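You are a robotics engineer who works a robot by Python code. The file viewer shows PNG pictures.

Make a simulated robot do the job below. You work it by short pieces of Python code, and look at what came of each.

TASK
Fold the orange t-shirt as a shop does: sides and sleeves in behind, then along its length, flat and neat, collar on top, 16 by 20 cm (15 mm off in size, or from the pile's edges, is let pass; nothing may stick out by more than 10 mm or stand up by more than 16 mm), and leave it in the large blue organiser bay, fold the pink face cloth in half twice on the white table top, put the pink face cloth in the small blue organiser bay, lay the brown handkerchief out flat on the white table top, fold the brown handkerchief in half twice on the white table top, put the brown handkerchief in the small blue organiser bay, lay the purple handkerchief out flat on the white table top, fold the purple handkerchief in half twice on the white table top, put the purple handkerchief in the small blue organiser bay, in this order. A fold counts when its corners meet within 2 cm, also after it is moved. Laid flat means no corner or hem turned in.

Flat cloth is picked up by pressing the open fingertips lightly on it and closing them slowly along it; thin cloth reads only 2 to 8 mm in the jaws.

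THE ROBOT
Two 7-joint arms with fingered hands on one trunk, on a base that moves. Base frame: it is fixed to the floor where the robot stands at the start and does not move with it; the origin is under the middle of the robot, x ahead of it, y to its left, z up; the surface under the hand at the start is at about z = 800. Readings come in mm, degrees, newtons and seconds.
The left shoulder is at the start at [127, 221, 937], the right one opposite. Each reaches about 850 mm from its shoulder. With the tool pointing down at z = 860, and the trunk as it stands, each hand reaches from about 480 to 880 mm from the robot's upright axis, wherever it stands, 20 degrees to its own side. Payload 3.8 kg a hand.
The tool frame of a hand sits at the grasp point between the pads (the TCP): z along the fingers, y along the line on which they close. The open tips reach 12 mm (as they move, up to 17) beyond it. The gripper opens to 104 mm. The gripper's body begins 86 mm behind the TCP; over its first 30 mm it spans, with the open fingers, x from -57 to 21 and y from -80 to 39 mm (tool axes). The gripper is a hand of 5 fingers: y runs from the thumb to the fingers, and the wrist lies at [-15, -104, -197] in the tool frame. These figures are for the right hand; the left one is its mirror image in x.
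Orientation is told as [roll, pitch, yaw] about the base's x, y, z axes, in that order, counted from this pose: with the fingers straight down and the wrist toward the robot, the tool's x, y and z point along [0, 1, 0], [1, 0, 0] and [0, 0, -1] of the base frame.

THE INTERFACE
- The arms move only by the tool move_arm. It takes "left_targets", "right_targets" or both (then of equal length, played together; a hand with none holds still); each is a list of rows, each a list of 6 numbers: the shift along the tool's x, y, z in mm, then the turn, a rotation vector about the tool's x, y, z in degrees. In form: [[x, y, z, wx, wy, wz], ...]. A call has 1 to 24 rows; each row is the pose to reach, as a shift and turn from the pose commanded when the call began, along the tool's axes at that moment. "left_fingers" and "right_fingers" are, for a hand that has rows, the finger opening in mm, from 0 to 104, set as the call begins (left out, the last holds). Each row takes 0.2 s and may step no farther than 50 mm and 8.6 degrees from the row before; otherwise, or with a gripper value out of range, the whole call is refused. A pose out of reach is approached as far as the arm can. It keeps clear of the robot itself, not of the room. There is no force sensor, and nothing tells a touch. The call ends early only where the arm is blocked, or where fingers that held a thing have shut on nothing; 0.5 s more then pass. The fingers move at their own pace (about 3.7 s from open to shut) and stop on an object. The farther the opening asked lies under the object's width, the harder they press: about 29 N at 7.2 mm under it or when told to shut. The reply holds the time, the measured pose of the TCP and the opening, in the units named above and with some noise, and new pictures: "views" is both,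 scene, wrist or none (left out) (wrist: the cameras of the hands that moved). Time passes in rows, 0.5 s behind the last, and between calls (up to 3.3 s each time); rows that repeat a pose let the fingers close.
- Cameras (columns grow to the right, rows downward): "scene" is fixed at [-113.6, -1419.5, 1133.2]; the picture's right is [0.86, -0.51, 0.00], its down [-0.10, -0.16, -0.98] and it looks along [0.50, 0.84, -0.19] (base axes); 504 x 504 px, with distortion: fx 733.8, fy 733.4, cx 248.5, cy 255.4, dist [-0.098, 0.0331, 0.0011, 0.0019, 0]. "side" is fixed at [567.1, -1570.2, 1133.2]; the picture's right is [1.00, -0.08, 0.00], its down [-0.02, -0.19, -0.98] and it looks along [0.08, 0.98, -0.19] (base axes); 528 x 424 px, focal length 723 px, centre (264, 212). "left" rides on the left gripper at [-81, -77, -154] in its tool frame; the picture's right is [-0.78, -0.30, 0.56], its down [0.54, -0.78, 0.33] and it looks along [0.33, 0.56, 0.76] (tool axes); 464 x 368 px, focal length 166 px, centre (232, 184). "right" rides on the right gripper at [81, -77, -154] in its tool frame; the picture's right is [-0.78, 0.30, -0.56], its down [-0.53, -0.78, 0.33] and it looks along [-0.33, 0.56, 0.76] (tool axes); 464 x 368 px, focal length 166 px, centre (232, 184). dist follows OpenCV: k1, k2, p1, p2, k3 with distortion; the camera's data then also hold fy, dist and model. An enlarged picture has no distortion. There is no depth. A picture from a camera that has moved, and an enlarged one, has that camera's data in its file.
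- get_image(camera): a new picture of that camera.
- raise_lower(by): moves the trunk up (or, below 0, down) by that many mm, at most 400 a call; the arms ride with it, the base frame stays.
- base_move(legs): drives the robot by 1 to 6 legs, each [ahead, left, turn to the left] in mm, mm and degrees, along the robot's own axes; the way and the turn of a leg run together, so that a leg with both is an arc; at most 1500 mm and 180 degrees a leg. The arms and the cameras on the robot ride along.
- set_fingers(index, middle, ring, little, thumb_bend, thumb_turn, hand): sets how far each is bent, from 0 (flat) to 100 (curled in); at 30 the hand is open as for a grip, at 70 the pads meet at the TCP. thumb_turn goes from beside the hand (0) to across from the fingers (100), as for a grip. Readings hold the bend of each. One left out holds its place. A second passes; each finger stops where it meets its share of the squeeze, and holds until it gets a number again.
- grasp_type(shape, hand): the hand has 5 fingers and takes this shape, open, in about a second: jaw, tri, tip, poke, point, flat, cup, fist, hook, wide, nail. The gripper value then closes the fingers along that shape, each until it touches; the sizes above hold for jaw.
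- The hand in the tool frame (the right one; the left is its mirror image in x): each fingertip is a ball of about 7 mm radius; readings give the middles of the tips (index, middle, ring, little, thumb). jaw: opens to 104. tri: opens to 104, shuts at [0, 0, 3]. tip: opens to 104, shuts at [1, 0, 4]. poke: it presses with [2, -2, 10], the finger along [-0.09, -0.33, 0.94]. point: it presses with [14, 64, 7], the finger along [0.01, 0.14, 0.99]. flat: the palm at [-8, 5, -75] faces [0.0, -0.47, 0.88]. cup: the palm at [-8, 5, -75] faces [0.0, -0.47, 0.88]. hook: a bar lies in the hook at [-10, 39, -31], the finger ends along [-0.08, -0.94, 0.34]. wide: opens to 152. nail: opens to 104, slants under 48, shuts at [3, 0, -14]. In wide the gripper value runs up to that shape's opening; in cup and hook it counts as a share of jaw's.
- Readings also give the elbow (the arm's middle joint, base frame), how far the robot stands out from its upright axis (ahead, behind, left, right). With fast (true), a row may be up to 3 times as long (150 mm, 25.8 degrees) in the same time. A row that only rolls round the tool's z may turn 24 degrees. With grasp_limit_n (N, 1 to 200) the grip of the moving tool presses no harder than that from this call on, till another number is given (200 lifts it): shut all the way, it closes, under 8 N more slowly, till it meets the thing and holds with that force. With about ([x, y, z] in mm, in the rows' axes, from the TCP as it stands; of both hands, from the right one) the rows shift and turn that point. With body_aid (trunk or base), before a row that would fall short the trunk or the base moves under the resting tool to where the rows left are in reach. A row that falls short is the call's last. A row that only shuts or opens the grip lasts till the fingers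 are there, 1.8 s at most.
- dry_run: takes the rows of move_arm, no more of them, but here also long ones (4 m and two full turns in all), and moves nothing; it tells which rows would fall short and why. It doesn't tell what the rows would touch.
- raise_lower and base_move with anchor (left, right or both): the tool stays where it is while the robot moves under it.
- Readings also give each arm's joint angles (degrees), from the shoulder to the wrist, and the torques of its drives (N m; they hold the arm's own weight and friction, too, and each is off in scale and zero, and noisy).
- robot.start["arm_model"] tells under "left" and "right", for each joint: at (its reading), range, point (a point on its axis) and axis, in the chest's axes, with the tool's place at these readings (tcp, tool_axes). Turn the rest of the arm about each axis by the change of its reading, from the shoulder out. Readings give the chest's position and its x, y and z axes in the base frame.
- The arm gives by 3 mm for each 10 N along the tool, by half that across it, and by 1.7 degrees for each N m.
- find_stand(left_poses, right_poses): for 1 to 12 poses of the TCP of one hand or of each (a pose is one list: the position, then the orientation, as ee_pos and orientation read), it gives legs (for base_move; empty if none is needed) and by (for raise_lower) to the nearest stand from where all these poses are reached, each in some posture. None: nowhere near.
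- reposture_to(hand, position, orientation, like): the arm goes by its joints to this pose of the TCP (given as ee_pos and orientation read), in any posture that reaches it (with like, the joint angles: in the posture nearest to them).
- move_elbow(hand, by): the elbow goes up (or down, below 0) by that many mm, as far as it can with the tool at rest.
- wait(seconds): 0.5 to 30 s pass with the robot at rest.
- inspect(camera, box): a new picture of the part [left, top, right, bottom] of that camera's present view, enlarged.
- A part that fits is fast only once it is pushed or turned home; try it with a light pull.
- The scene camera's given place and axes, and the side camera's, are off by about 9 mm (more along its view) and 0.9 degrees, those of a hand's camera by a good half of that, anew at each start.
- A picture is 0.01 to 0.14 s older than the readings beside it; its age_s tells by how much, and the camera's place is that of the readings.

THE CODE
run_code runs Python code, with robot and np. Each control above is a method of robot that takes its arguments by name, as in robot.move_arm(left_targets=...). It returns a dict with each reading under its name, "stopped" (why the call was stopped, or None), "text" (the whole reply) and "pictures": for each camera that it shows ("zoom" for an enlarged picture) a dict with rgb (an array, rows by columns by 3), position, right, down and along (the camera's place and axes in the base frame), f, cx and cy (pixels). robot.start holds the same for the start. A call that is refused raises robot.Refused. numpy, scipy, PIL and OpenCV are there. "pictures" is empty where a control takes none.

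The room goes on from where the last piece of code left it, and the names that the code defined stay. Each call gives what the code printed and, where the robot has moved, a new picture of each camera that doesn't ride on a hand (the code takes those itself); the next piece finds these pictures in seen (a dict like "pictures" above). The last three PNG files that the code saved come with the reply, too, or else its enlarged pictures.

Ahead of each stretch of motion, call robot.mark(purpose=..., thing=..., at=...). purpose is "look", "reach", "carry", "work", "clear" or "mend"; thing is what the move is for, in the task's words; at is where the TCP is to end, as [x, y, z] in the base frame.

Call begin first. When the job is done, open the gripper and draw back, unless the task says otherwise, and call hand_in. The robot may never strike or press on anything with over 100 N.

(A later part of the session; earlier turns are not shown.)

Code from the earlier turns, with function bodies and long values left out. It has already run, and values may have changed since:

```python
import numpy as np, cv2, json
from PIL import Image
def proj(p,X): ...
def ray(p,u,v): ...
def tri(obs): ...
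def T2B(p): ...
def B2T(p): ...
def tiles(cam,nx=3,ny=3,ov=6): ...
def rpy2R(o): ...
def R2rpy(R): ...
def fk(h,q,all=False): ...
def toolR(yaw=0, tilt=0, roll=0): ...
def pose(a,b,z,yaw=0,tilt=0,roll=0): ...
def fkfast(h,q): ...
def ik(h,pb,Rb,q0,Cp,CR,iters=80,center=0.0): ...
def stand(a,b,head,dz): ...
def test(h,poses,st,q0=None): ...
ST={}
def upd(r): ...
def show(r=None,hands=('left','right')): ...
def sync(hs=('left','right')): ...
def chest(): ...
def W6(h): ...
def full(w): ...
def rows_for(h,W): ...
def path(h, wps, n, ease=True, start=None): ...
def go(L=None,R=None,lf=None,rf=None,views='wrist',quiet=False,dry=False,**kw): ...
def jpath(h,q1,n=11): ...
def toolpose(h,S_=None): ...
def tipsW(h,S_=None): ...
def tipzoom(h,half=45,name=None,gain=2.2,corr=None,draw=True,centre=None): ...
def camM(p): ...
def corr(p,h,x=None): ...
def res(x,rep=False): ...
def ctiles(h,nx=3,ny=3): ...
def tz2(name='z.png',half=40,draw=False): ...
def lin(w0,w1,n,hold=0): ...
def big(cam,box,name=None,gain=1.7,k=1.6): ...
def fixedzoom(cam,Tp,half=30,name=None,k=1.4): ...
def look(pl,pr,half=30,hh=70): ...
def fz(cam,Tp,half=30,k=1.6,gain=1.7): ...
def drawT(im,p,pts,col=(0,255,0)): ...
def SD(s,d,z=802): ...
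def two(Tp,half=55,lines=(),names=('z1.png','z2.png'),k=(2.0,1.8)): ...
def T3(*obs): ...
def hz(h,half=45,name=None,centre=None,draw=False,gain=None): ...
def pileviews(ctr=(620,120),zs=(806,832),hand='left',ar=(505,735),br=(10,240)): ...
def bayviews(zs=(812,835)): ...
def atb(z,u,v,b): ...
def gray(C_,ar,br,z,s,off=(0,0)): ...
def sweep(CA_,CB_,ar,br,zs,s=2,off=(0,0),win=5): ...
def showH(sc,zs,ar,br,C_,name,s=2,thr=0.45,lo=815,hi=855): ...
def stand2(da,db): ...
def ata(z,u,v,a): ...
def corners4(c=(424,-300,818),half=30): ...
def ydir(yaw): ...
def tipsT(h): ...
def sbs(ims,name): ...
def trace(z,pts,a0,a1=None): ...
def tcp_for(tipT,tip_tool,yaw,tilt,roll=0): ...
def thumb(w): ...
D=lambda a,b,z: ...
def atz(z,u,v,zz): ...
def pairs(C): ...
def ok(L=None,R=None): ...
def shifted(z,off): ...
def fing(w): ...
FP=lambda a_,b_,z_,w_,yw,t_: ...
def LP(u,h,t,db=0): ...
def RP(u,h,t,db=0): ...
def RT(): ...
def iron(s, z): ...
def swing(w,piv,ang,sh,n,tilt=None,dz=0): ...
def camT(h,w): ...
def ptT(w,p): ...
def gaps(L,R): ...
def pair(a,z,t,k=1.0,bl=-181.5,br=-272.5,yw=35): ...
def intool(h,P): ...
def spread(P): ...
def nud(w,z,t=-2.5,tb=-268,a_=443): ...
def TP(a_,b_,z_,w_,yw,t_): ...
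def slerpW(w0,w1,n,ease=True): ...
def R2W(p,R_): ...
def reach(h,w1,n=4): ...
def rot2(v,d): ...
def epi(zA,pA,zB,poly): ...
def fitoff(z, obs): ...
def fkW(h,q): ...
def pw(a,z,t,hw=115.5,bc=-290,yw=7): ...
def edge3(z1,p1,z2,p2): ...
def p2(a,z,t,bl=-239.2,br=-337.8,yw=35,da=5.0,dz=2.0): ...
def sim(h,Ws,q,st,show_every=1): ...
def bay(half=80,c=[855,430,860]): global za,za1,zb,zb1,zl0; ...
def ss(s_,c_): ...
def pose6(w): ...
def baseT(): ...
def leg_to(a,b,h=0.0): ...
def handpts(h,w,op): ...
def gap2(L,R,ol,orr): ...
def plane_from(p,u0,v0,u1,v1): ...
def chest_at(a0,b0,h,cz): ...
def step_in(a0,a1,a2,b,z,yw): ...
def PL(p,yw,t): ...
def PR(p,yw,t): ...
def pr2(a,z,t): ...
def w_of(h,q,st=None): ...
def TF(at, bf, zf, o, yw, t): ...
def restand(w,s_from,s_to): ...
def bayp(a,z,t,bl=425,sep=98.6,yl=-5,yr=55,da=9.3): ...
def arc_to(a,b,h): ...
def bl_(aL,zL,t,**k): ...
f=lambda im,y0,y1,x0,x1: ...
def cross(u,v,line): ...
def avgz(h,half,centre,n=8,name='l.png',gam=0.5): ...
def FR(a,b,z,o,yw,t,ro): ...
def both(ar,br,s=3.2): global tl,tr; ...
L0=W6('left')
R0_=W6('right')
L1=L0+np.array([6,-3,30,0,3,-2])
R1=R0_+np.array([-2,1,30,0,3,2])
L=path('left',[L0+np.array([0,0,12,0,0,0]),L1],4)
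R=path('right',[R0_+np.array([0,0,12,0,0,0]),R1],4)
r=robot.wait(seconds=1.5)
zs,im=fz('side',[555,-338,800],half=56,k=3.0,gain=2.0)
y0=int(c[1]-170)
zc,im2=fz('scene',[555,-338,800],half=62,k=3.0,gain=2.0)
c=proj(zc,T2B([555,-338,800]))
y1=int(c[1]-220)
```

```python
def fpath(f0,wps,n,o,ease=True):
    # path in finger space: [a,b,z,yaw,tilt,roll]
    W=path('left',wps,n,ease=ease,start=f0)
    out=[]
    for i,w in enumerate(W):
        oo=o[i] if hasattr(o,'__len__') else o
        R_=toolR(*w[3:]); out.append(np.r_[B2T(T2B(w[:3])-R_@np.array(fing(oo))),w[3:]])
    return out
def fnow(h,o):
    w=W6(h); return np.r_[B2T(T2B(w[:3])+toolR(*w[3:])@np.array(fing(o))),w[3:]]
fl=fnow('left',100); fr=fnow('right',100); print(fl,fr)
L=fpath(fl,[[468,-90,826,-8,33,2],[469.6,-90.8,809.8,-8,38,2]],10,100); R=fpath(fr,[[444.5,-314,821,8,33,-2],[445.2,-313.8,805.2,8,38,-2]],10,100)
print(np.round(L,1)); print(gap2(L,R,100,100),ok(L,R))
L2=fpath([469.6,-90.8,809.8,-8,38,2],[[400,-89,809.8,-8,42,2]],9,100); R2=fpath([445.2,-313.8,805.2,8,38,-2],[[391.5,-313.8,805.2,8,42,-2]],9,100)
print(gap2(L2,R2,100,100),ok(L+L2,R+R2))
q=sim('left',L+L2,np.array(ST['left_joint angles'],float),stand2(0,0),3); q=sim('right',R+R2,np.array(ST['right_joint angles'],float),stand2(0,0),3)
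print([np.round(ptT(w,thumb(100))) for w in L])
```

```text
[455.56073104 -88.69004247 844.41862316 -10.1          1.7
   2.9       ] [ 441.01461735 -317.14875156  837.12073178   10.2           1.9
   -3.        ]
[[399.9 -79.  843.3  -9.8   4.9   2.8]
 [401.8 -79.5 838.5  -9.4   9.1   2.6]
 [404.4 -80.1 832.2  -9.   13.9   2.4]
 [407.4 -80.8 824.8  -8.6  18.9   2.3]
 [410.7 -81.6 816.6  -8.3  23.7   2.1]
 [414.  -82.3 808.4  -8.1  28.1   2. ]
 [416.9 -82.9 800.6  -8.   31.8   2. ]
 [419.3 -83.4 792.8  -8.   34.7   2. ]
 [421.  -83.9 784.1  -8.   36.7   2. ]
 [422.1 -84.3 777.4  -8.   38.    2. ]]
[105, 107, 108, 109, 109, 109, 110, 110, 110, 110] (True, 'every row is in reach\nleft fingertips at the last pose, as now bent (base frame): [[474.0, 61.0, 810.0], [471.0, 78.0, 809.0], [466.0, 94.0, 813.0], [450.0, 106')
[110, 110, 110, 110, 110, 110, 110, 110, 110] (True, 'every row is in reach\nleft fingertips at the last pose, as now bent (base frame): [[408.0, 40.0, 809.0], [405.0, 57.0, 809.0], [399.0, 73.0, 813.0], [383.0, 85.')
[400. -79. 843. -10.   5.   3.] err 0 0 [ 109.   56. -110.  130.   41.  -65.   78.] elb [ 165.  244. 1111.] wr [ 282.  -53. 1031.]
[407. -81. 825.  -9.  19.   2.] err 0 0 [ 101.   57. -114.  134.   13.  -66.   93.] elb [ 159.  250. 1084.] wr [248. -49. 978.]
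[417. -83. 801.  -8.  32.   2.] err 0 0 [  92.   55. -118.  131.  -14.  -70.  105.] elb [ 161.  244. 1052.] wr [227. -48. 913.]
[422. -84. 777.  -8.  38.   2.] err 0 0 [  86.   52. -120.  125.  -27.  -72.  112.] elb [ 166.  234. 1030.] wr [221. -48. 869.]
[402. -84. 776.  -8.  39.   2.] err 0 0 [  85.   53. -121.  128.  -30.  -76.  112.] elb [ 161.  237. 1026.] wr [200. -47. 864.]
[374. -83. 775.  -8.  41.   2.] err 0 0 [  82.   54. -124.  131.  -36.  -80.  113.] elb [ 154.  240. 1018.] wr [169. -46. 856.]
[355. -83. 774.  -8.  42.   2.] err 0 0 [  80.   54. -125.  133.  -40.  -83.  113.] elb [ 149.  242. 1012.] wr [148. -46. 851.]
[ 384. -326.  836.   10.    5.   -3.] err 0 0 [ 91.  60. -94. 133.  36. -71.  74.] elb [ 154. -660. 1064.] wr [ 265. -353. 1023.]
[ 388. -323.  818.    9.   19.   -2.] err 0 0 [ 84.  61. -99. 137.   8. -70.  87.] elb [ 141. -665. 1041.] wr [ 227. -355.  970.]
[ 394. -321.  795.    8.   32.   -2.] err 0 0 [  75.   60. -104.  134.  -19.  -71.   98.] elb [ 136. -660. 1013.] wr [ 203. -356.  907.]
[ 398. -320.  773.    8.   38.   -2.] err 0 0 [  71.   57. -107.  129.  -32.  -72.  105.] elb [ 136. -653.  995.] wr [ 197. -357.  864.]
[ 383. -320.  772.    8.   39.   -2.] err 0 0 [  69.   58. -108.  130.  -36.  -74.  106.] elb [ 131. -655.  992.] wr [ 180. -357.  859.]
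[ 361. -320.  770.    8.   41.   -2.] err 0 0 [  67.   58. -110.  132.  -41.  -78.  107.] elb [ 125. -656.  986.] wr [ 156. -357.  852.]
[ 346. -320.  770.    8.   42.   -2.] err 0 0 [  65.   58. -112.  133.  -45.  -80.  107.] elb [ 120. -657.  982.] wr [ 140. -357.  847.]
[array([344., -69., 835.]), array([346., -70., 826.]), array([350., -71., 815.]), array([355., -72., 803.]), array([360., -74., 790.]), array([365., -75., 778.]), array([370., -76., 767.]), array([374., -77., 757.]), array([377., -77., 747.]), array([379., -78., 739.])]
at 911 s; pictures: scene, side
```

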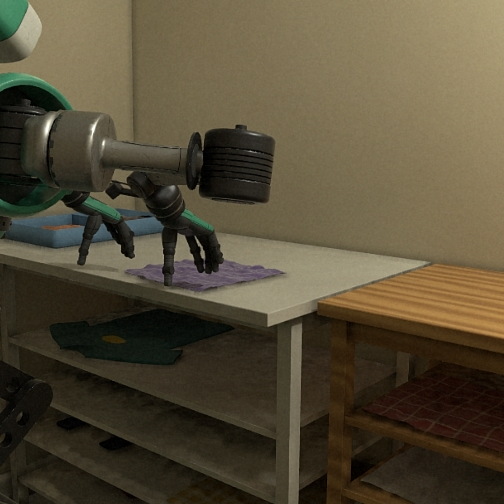

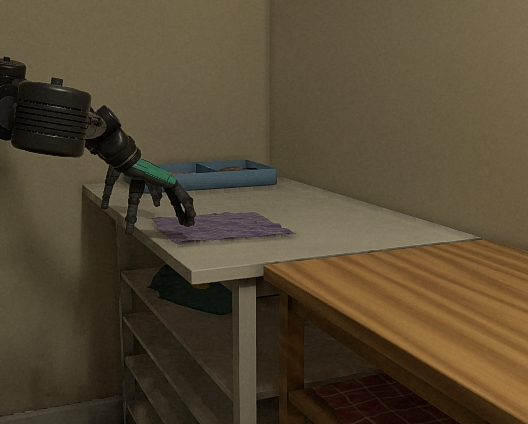

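```python
robot.mark(purpose='reach',thing='purple handkerchief',at=T2B(L[-1][:3]).tolist())
go(L,R)
both((380,560),(-370,-30),2.6)
print(np.round(tipsT('left'),1)[:3],np.round(tipsT('right'),1)[:3])
```

```text
t 913.8 base [-13.7, -222.4, 19.2] chest [11.1, -211.3, 1104.3] 11.5
left T [422.3 -84.2 778.1] rpyT [  2.2 -38.1  -8.4] w 94.6 q [87, 52, -120, 126, -27, -72, 112] elb [ 166.  234. 1031.]
right T [ 398.3 -319.9  772.3] rpyT [ -2.1 -37.8   8.1] w 94.7 q [70, 57, -106, 129, -32, -72, 105] elb [ 136. -653.  995.]
    left meas-cmd [0.2 0.1 0.7] tips [[-6.2, 56.3, 3.3], [10.9, 58.1, 3.8], [27.5, 57.3, -0.3], [1.2, -57.5, 2.4]] tq [6.61, 0.72, 6.59, 1.7, -0.81, -0.14, -0.02]
    right meas-cmd [ 0.6  0.4 -0.5] tips [[5.6, 57.4, 2.9], [-10.7, 57.1, 3.9], [-28.0, 56.3, -0.2], [0.9, -57.8, 2.2]] tq [7.23, 3.52, 6.99, 5.42, -0.99, -0.26, 0.05]
[[467.4 -97.  810.1]
 [471.2 -80.2 811.3]
 [470.1 -63.5 814.5]] [[ 444.4 -307.8  805. ]
 [ 446.7 -324.   804.5]
 [ 445.6 -341.5  807.8]]
at 914 s; pictures: scene, side, o.png
```

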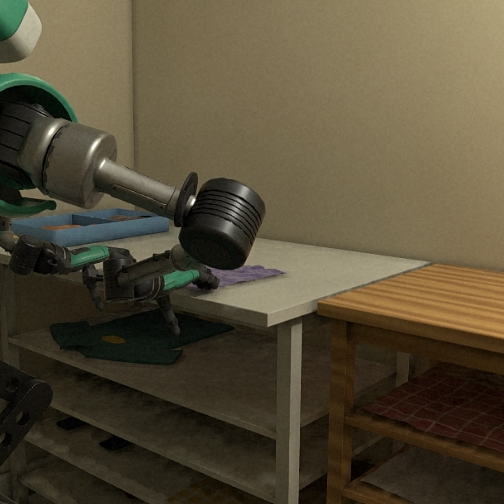

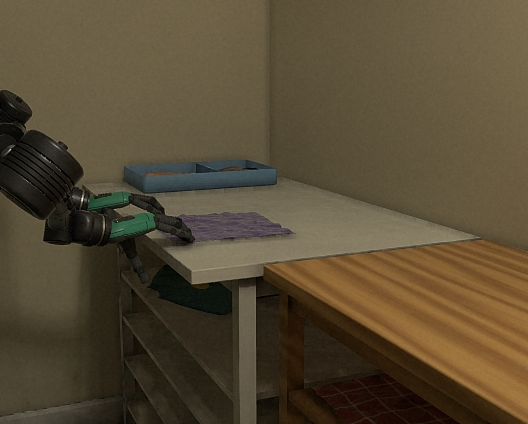

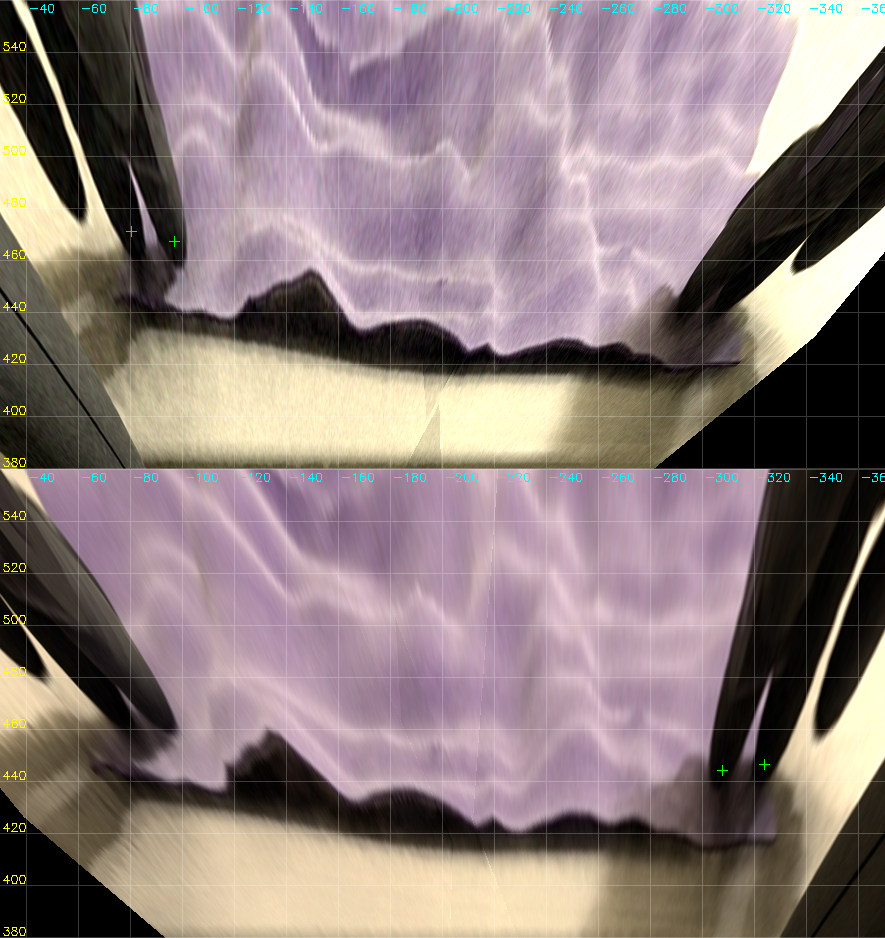

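```python
pl,il=hz('left',32,centre=[465,-90,806]); pr,ir=hz('right',32,centre=[442,-314,802])
Image.fromarray(il).save('z1.png'); Image.fromarray(ir).save('z2.png')
z,im=fz('side',[440,-320,803],half=18,k=1.8,gain=2.2); Image.fromarray(im).save('z3.png')
```

```text
at 914 s; pictures: z1.png, z2.png, z3.png
```

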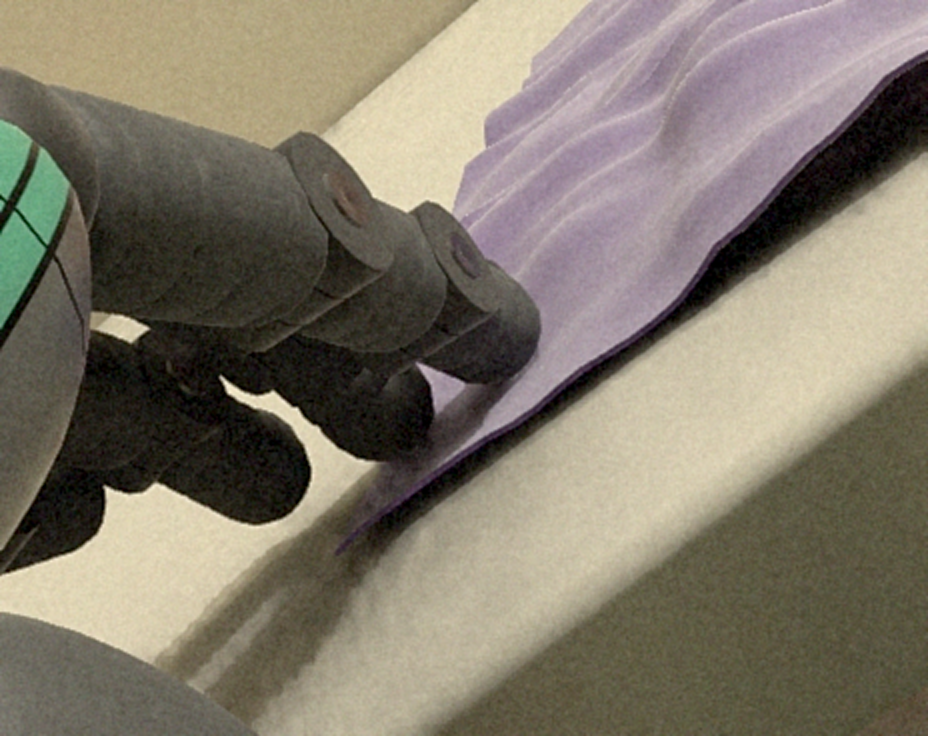

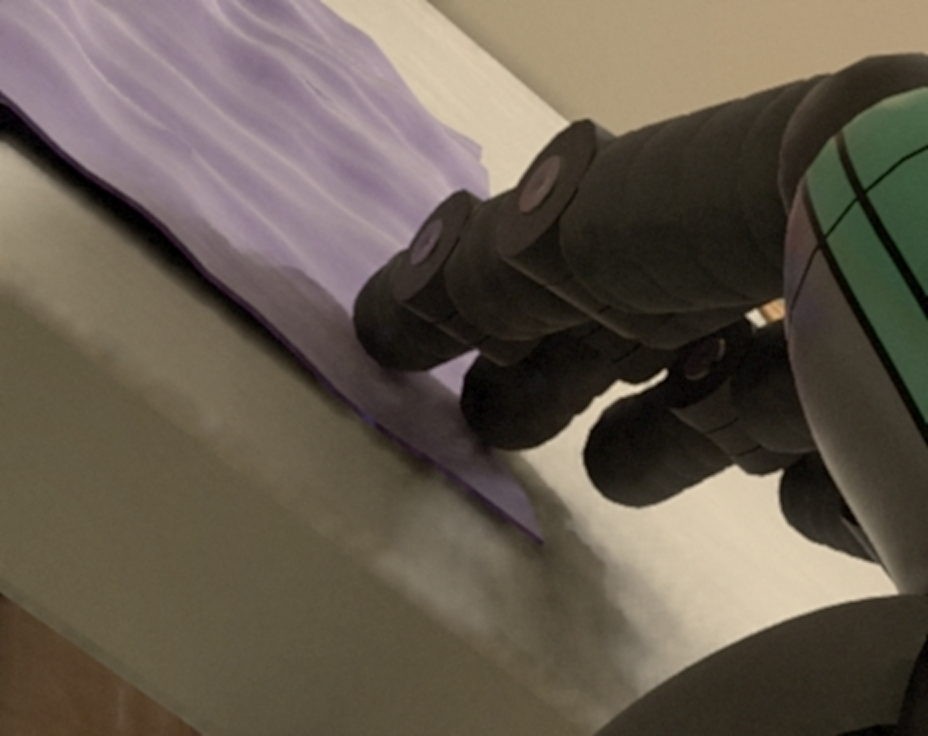

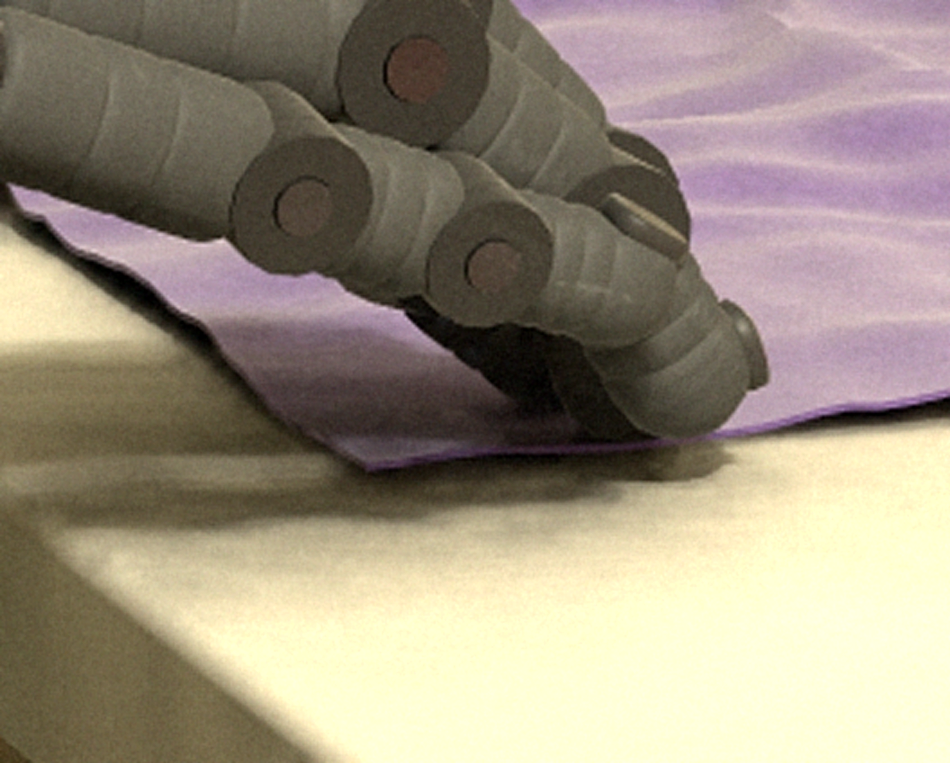

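```python
L2=fpath([469.6,-90.8,809.8,-8,38,2],[[400,-88.5,809.8,-8,42,2]],10,100)
R2=fpath([445.2,-313.8,803.8,8,38,-2],[[445.2,-313.8,803.8,8,38,-2]],1,100)+fpath([445.2,-313.8,803.8,8,38,-2],[[391.5,-314.5,803.8,8,42,-2]],9,100)
robot.mark(purpose='work',thing='purple handkerchief',at=T2B(L2[-1][:3]).tolist())
go(L2,R2)
print(np.round(tipsT('left'),1)[:3],np.round(tipsT('right'),1)[:3])
pl,il=hz('left',36,centre=[395,-90,803]); pr,ir=hz('right',36,centre=[388,-314,799])
Image.fromarray(il).save('z1.png'); Image.fromarray(ir).save('z2.png')
z,im=fz('side',[395,-320,800],half=22,k=1.8,gain=2.2); Image.fromarray(im).save('z3.png')
```

```text
t 916.3 base [-13.7, -222.4, 19.2] chest [10.8, -211.4, 1104.1] 11.5
left T [355.7 -82.2 777.2] rpyT [  2.  -42.5  -7.9] w 94.9 q [80, 54, -125, 133, -40, -83, 113] elb [ 148.  243. 1012.]
right T [ 347.4 -319.9  771.1] rpyT [ -1.4 -42.6   7.7] w 95.4 q [65, 58, -112, 133, -46, -80, 108] elb [ 119. -658.  982.]
    left meas-cmd [0.9 0.1 3. ] tips [[-6.0, 53.2, 4.5], [11.1, 56.9, 4.4], [27.5, 57.3, -0.3], [1.2, -57.5, 2.4]] tq [3.08, 1.24, 1.93, 2.29, 0.78, 0.17, -0.11]
    right meas-cmd [1.  0.8 2.9] tips [[6.9, 54.0, 4.3], [-10.2, 55.9, 4.1], [-28.0, 56.3, -0.2], [0.9, -57.8, 2.2]] tq [3.63, 4.02, 2.34, 4.7, 0.95, 0.2, -0.21]
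[[396.9 -93.8 809.7]
 [401.5 -77.2 812.7]
 [400.5 -60.7 816.8]] [[ 388.8 -307.5  804.4]
 [ 392.1 -324.3  806.1]
 [ 391.6 -342.2  809.9]]
at 916 s; pictures: scene, side, z1.png, z2.png, z3.png
```

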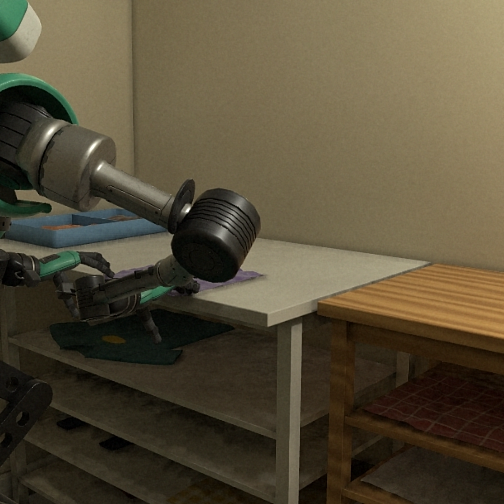

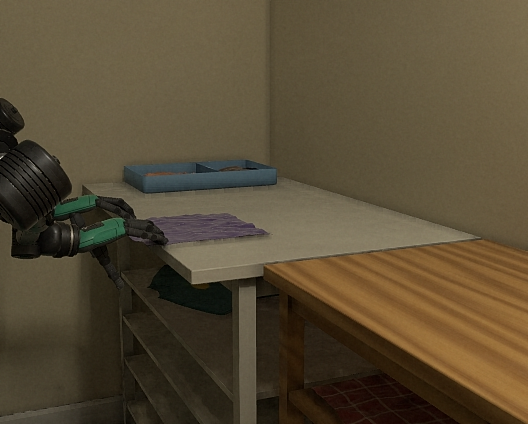

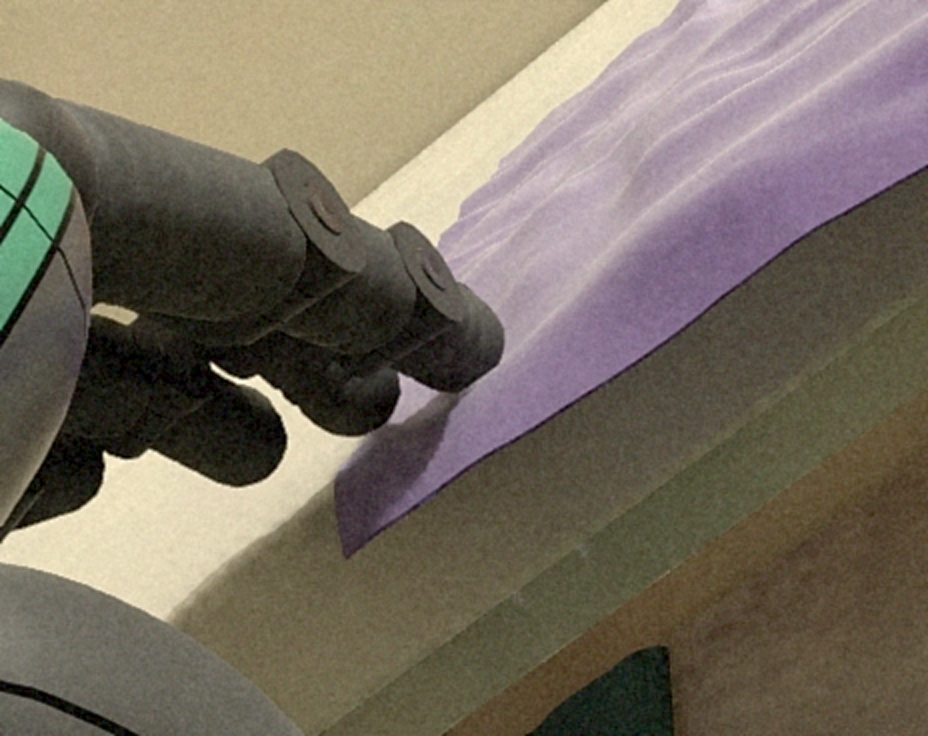

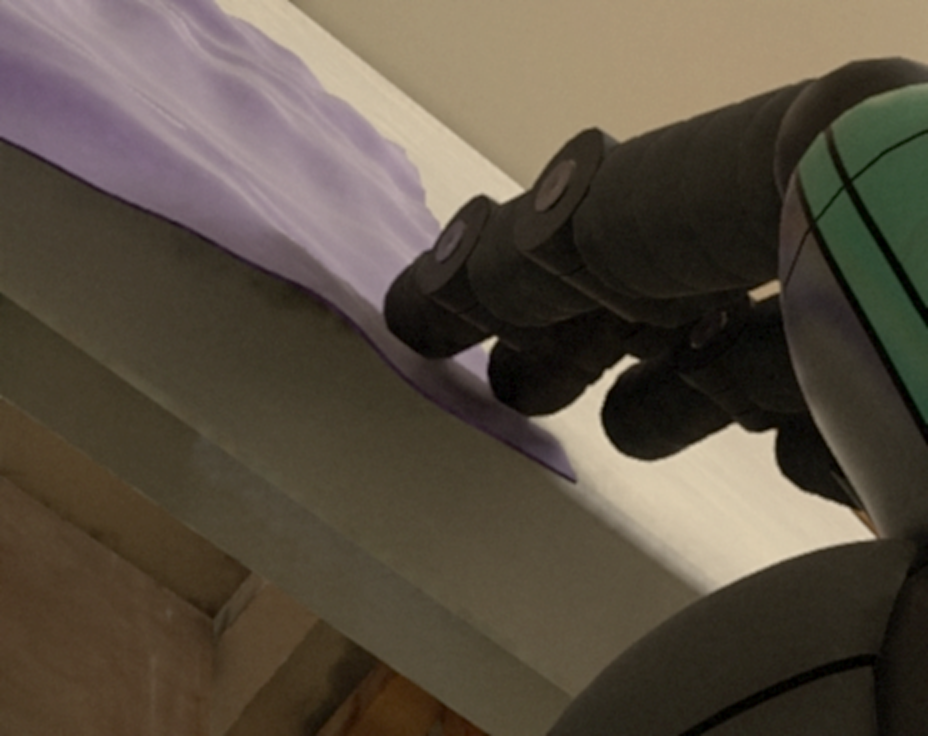

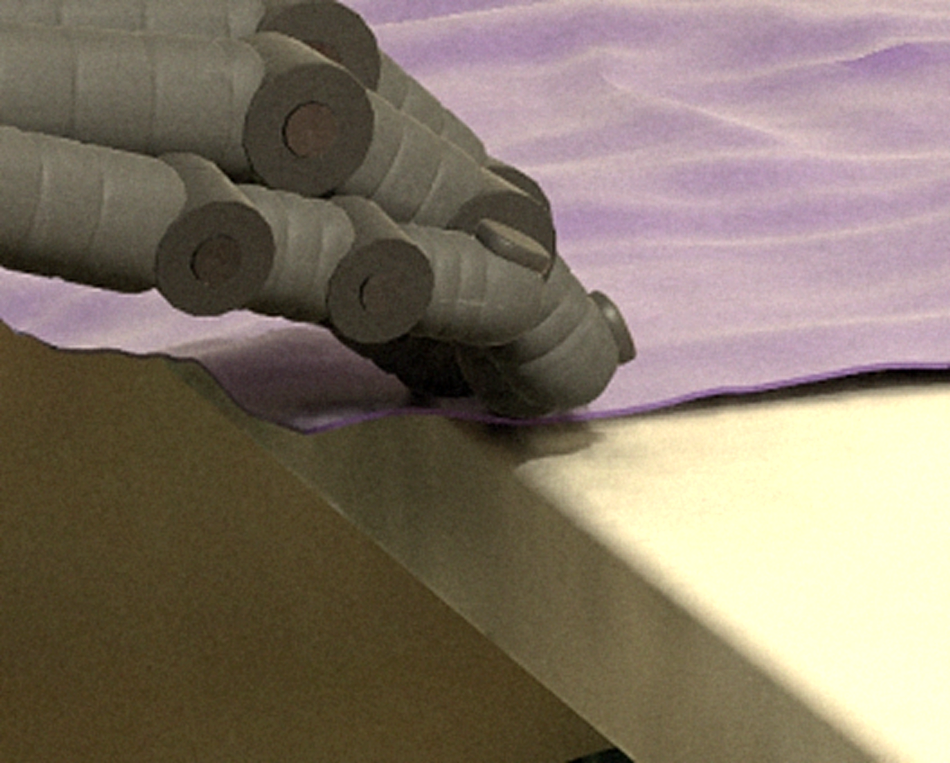

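```python
print('R corner',atz(pr,576/2,482/2,797),atz(pr,576/2,482/2,793),atb(z,305,433,-329))
print('R table edge',atz(pr,640/2,535/2,798),atz(pr,700/2,585/2,798), 'cloth side at edge',atz(pr,555/2,435/2,799))
print('L corner',atz(pl,345/2,557/2,800),atz(pl,345/2,557/2,795),atz(pl,345/2,557/2,790))
print('L table edge',atz(pl,250/2,550/2,803),atz(pl,180/2,610/2,803),'cloth side',atz(pl,335/2,480/2,804))
p2r,i2=hz('right',30,centre=[390,-80,800]); Image.fromarray(i2).save('z1.png')
p2l,i3=hz('left',30,centre=[390,-320,800]); Image.fromarray(i3).save('z2.png')
```

```text
R corner [ 393.4 -340.1  797. ] [ 417.3 -349.   793. ] [ 371. -329.  800.]
R table edge [ 383.7 -348.3  798. ] [ 380.1 -357.9  798. ] cloth side at edge [ 403.5 -336.8  799. ]
L corner [368.4 -74.1 800. ] [391.7 -64.7 795. ] [415.  -55.4 790. ]
L table edge [394.1 -54.5 803. ] [390.6 -43.  803. ] cloth side [390.7 -71.1 804. ]
at 916 s; pictures: z1.png, z2.png
```

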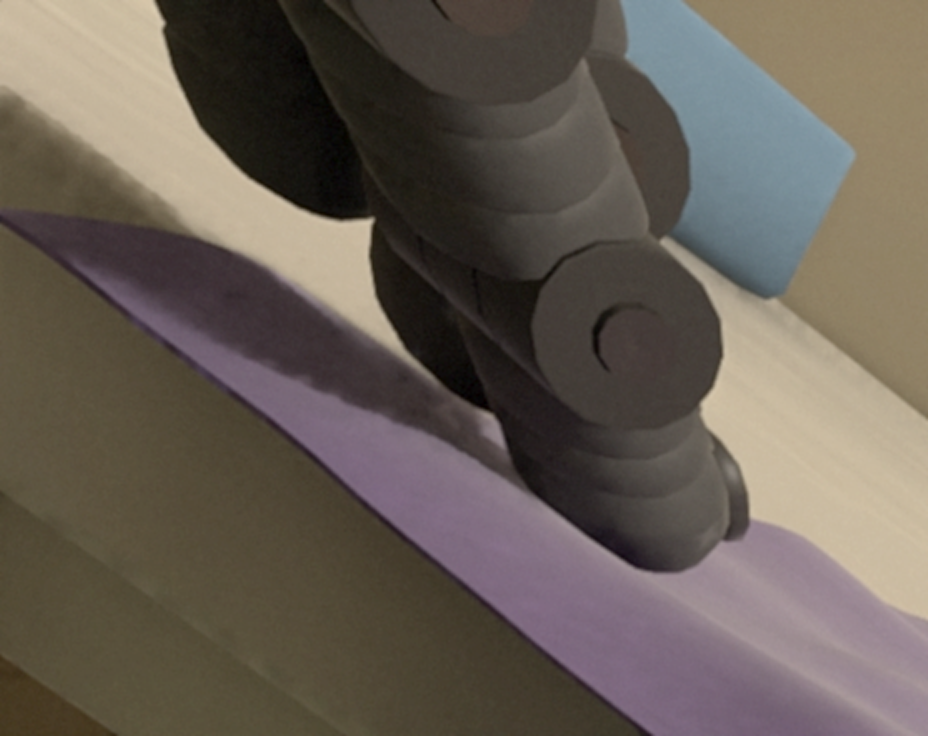

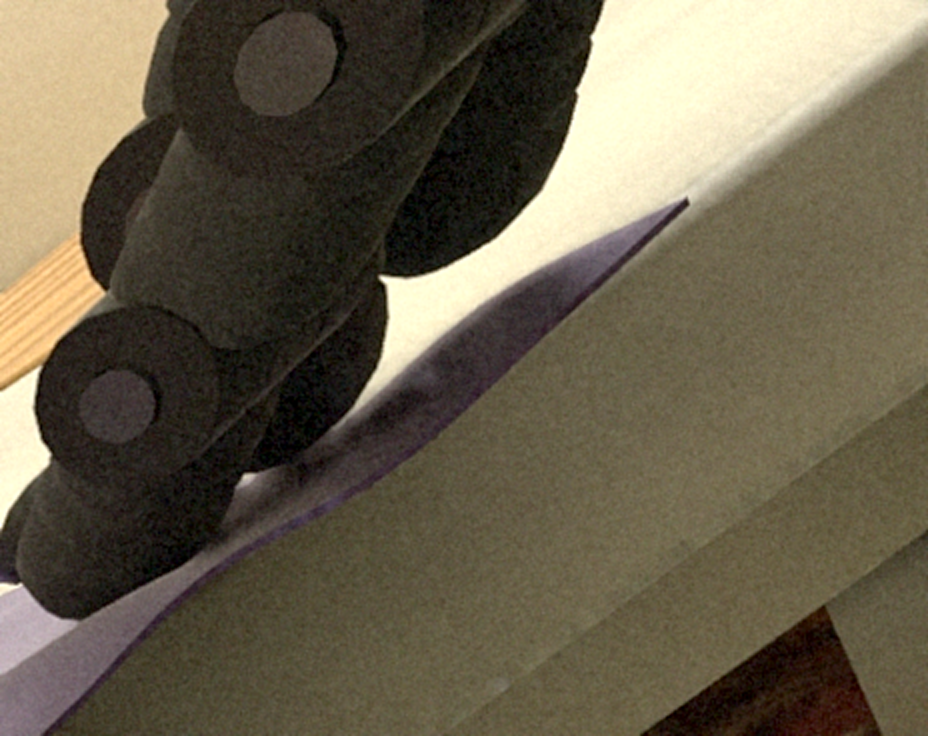

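```python
def FPR(a,b,z,o,yw,t,ro=0):
    R_=toolR(yw,t,ro); return np.r_[B2T(T2B([a,b,z])-R_@np.array(fing(o))),yw,t,ro]
eL=TF(384.5,-88.5,816,26,-8,52); eR=TF(376.5,-314.5,811.5,26,8,52)
aL=ptT(eL,fing(26))[0]; aR=ptT(eR,fing(26))[0]; print(aL,aR,ptT(eL,thumb(26)),ptT(eR,thumb(26)))
n=15; L=[];R=[]
dz=[6,10,12,13,13,13,13,13,13,12.5,12,11,9.5,7.5,6.2]
for i in range(n):
    o=max(26,100-5.6*(i+1)); t=np.clip((i)/(n-3),0,1); t=t*t*(3-2*t)
    L.append(FPR(400+(aL-400)*t,-88.5,809.8+dz[i],o,-8,42+10*t,2*(1-t)))
    R.append(FPR(391.5+(aR-391.5)*t,-314.5,805.3+dz[i],o,8,42+10*t,-2*(1-t)))
print(ok(L,R),gap2(L,R,60,60))
print([np.round(ptT(w,thumb(max(26,100-5.6*(i+1)))))[[0,2]].tolist() for i,w in enumerate(L)])
if ok(L,R)[0]:
    go(L,R,26,26,grasp_limit_n=7)
    print(np.round(tipsT('left'),1),np.round(tipsT('right'),1))
    pl,il=hz('left',36,centre=[390,-88,800]); pr,ir=hz('right',36,centre=[382,-314,796])
    Image.fromarray(il).save('z1.png'); Image.fromarray(ir).save('z2.png')
    z,im=fz('side',[392,-320,796],half=22,k=1.8,gain=2.2); Image.fromarray(im).save('z3.png')
```

```text
410.24482125770726 402.3283251182833 [384.5        -84.57885306 783.80731783] [ 376.5        -317.8269861   779.30731783]
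(True, 'every row is in reach\nleft fingertips at the last pose, as now bent (base frame): [[438.0, 48.0, 841.0], [437.0, 65.0, 844.0], [431.0, 81.0, 847.0], [413.0, 93.') [111, 111, 111, 111, 112, 113, 114, 115, 116, 116, 117, 117, 117, 117, 117]
[[319.0, 743.0], [323.0, 750.0], [329.0, 755.0], [334.0, 759.0], [341.0, 762.0], [347.0, 765.0], [353.0, 768.0], [359.0, 771.0], [365.0, 774.0], [371.0, 777.0], [376.0, 780.0], [380.0, 783.0], [384.0, 786.0], [384.0, 785.0], [384.0, 784.0]]
t 919.6 base [-13.7, -222.4, 19.2] chest [11.3, -211.2, 1104.8] 11.5
left T [395.3 -86.2 802.1] rpyT [ -0.1 -51.7  -7.6] w 26.9 q [80, 54, -122, 127, -48, -81, 118] elb [ 152.  239. 1012.]
right T [ 387.5 -316.5  797.6] rpyT [ -0.  -51.9   8.1] w 26.1 q [67, 57, -110, 128, -53, -78, 113] elb [ 128. -653.  985.]
    left meas-cmd [ 0.8  0.1 -0.1] tips [[-5.9, 20.0, 4.5], [10.7, 20.9, 3.4], [26.7, 20.8, 0.2], [0.9, -21.3, 3.5]] tq [6.15, 1.19, 6.52, 2.58, -1.53, -0.39, 0.0]
    right meas-cmd [ 0.9  0.2 -0.1] tips [[6.0, 20.2, 3.8], [-10.1, 21.0, 3.8], [-27.0, 20.8, -0.2], [0.2, -21.2, 2.9]] tq [7.48, 3.75, 6.45, 5.36, -1.34, -0.36, 0.06]
[[410.3 -94.1 815. ]
 [412.2 -77.7 816.4]
 [411.8 -61.5 818.3]
 [405.4 -43.9 826.2]
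 [385.  -83.9 783.2]] [[ 401.9 -308.4  811.2]
 [ 404.7 -324.2  811.8]
 [ 403.8 -341.4  814.1]
 [ 398.  -358.5  823. ]
 [ 376.8 -317.8  779.1]]
at 920 s; pictures: scene, side, z1.png, z2.png, z3.png
```

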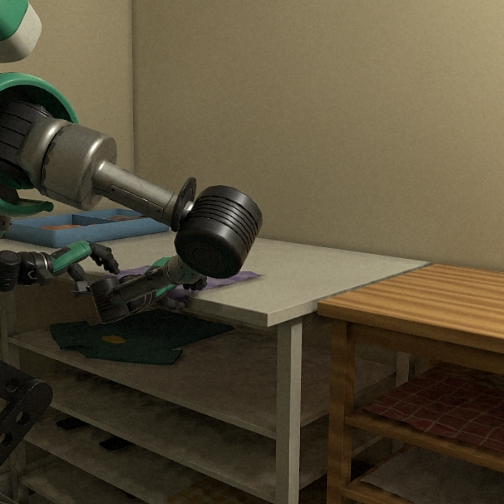

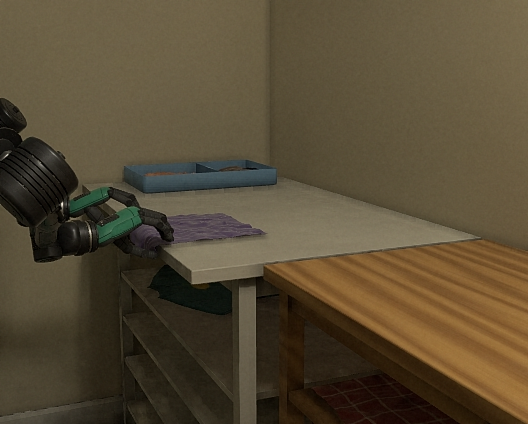

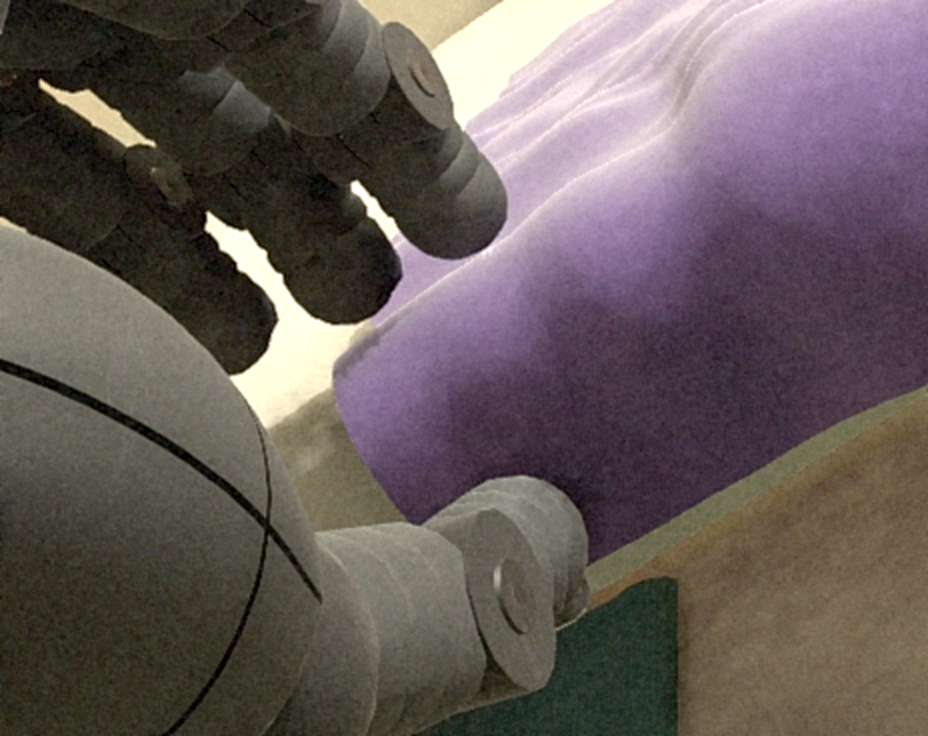

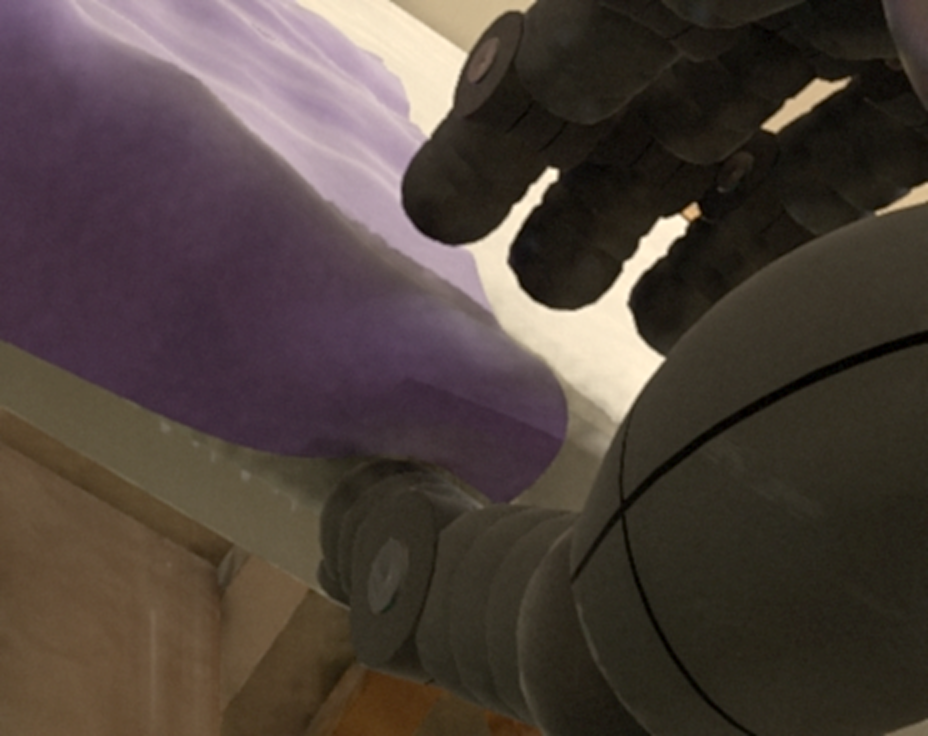

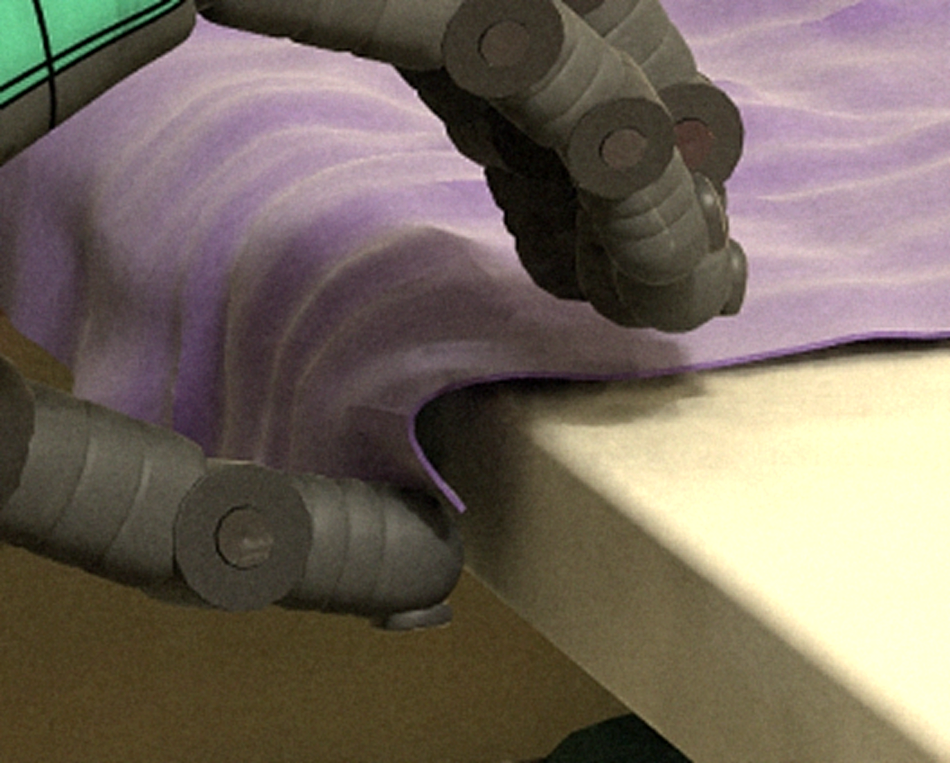

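```python
p2r,i2=hz('right',42,centre=[385,-82,792]); Image.fromarray(i2).save('z1.png')
p2l,i3=hz('left',42,centre=[388,-318,795]); Image.fromarray(i3).save('z2.png')
print('L flap lower edge at a=388:',ata(pl,600/2,555/2,388),ata(pl,700/2,505/2,388),ata(pl,900/2,398/2,388))
print('L flap side:',ata(pl,335/2,380/2,388),ata(pl,410/2,522/2,390))
print('R flap',ata(pr,510/2,500/2,380),ata(pr,300/2,458/2,376),ata(pr,100/2,385/2,376),ata(pr,566/2,420/2,374))
tl=ctiles('left'); 
p=robot.get_image(camera='left')['pictures']['left']; im=cv2.resize(np.clip(p['rgb']*2.0,0,255).astype(np.uint8),None,fx=2.2,fy=2.2,interpolation=cv2.INTER_CUBIC); Image.fromarray(im).save('z3.png')
```

```text
L flap lower edge at a=388: [388.         -90.73584079 777.28540706] [ 388.        -102.7079491  776.2841356] [ 388.         -126.15554752  774.97514069]
L flap side: [388.         -78.26666195 808.30077139] [390.         -74.90567941 790.53442347]
R flap [ 380.         -327.7224388   787.82338749] [ 376.         -304.31406941  781.00703004] [ 376.         -282.46976803  776.80120328] [ 374.         -325.43341943  799.86188792]
at 920 s; pictures: z1.png, z2.png, z3.png
```

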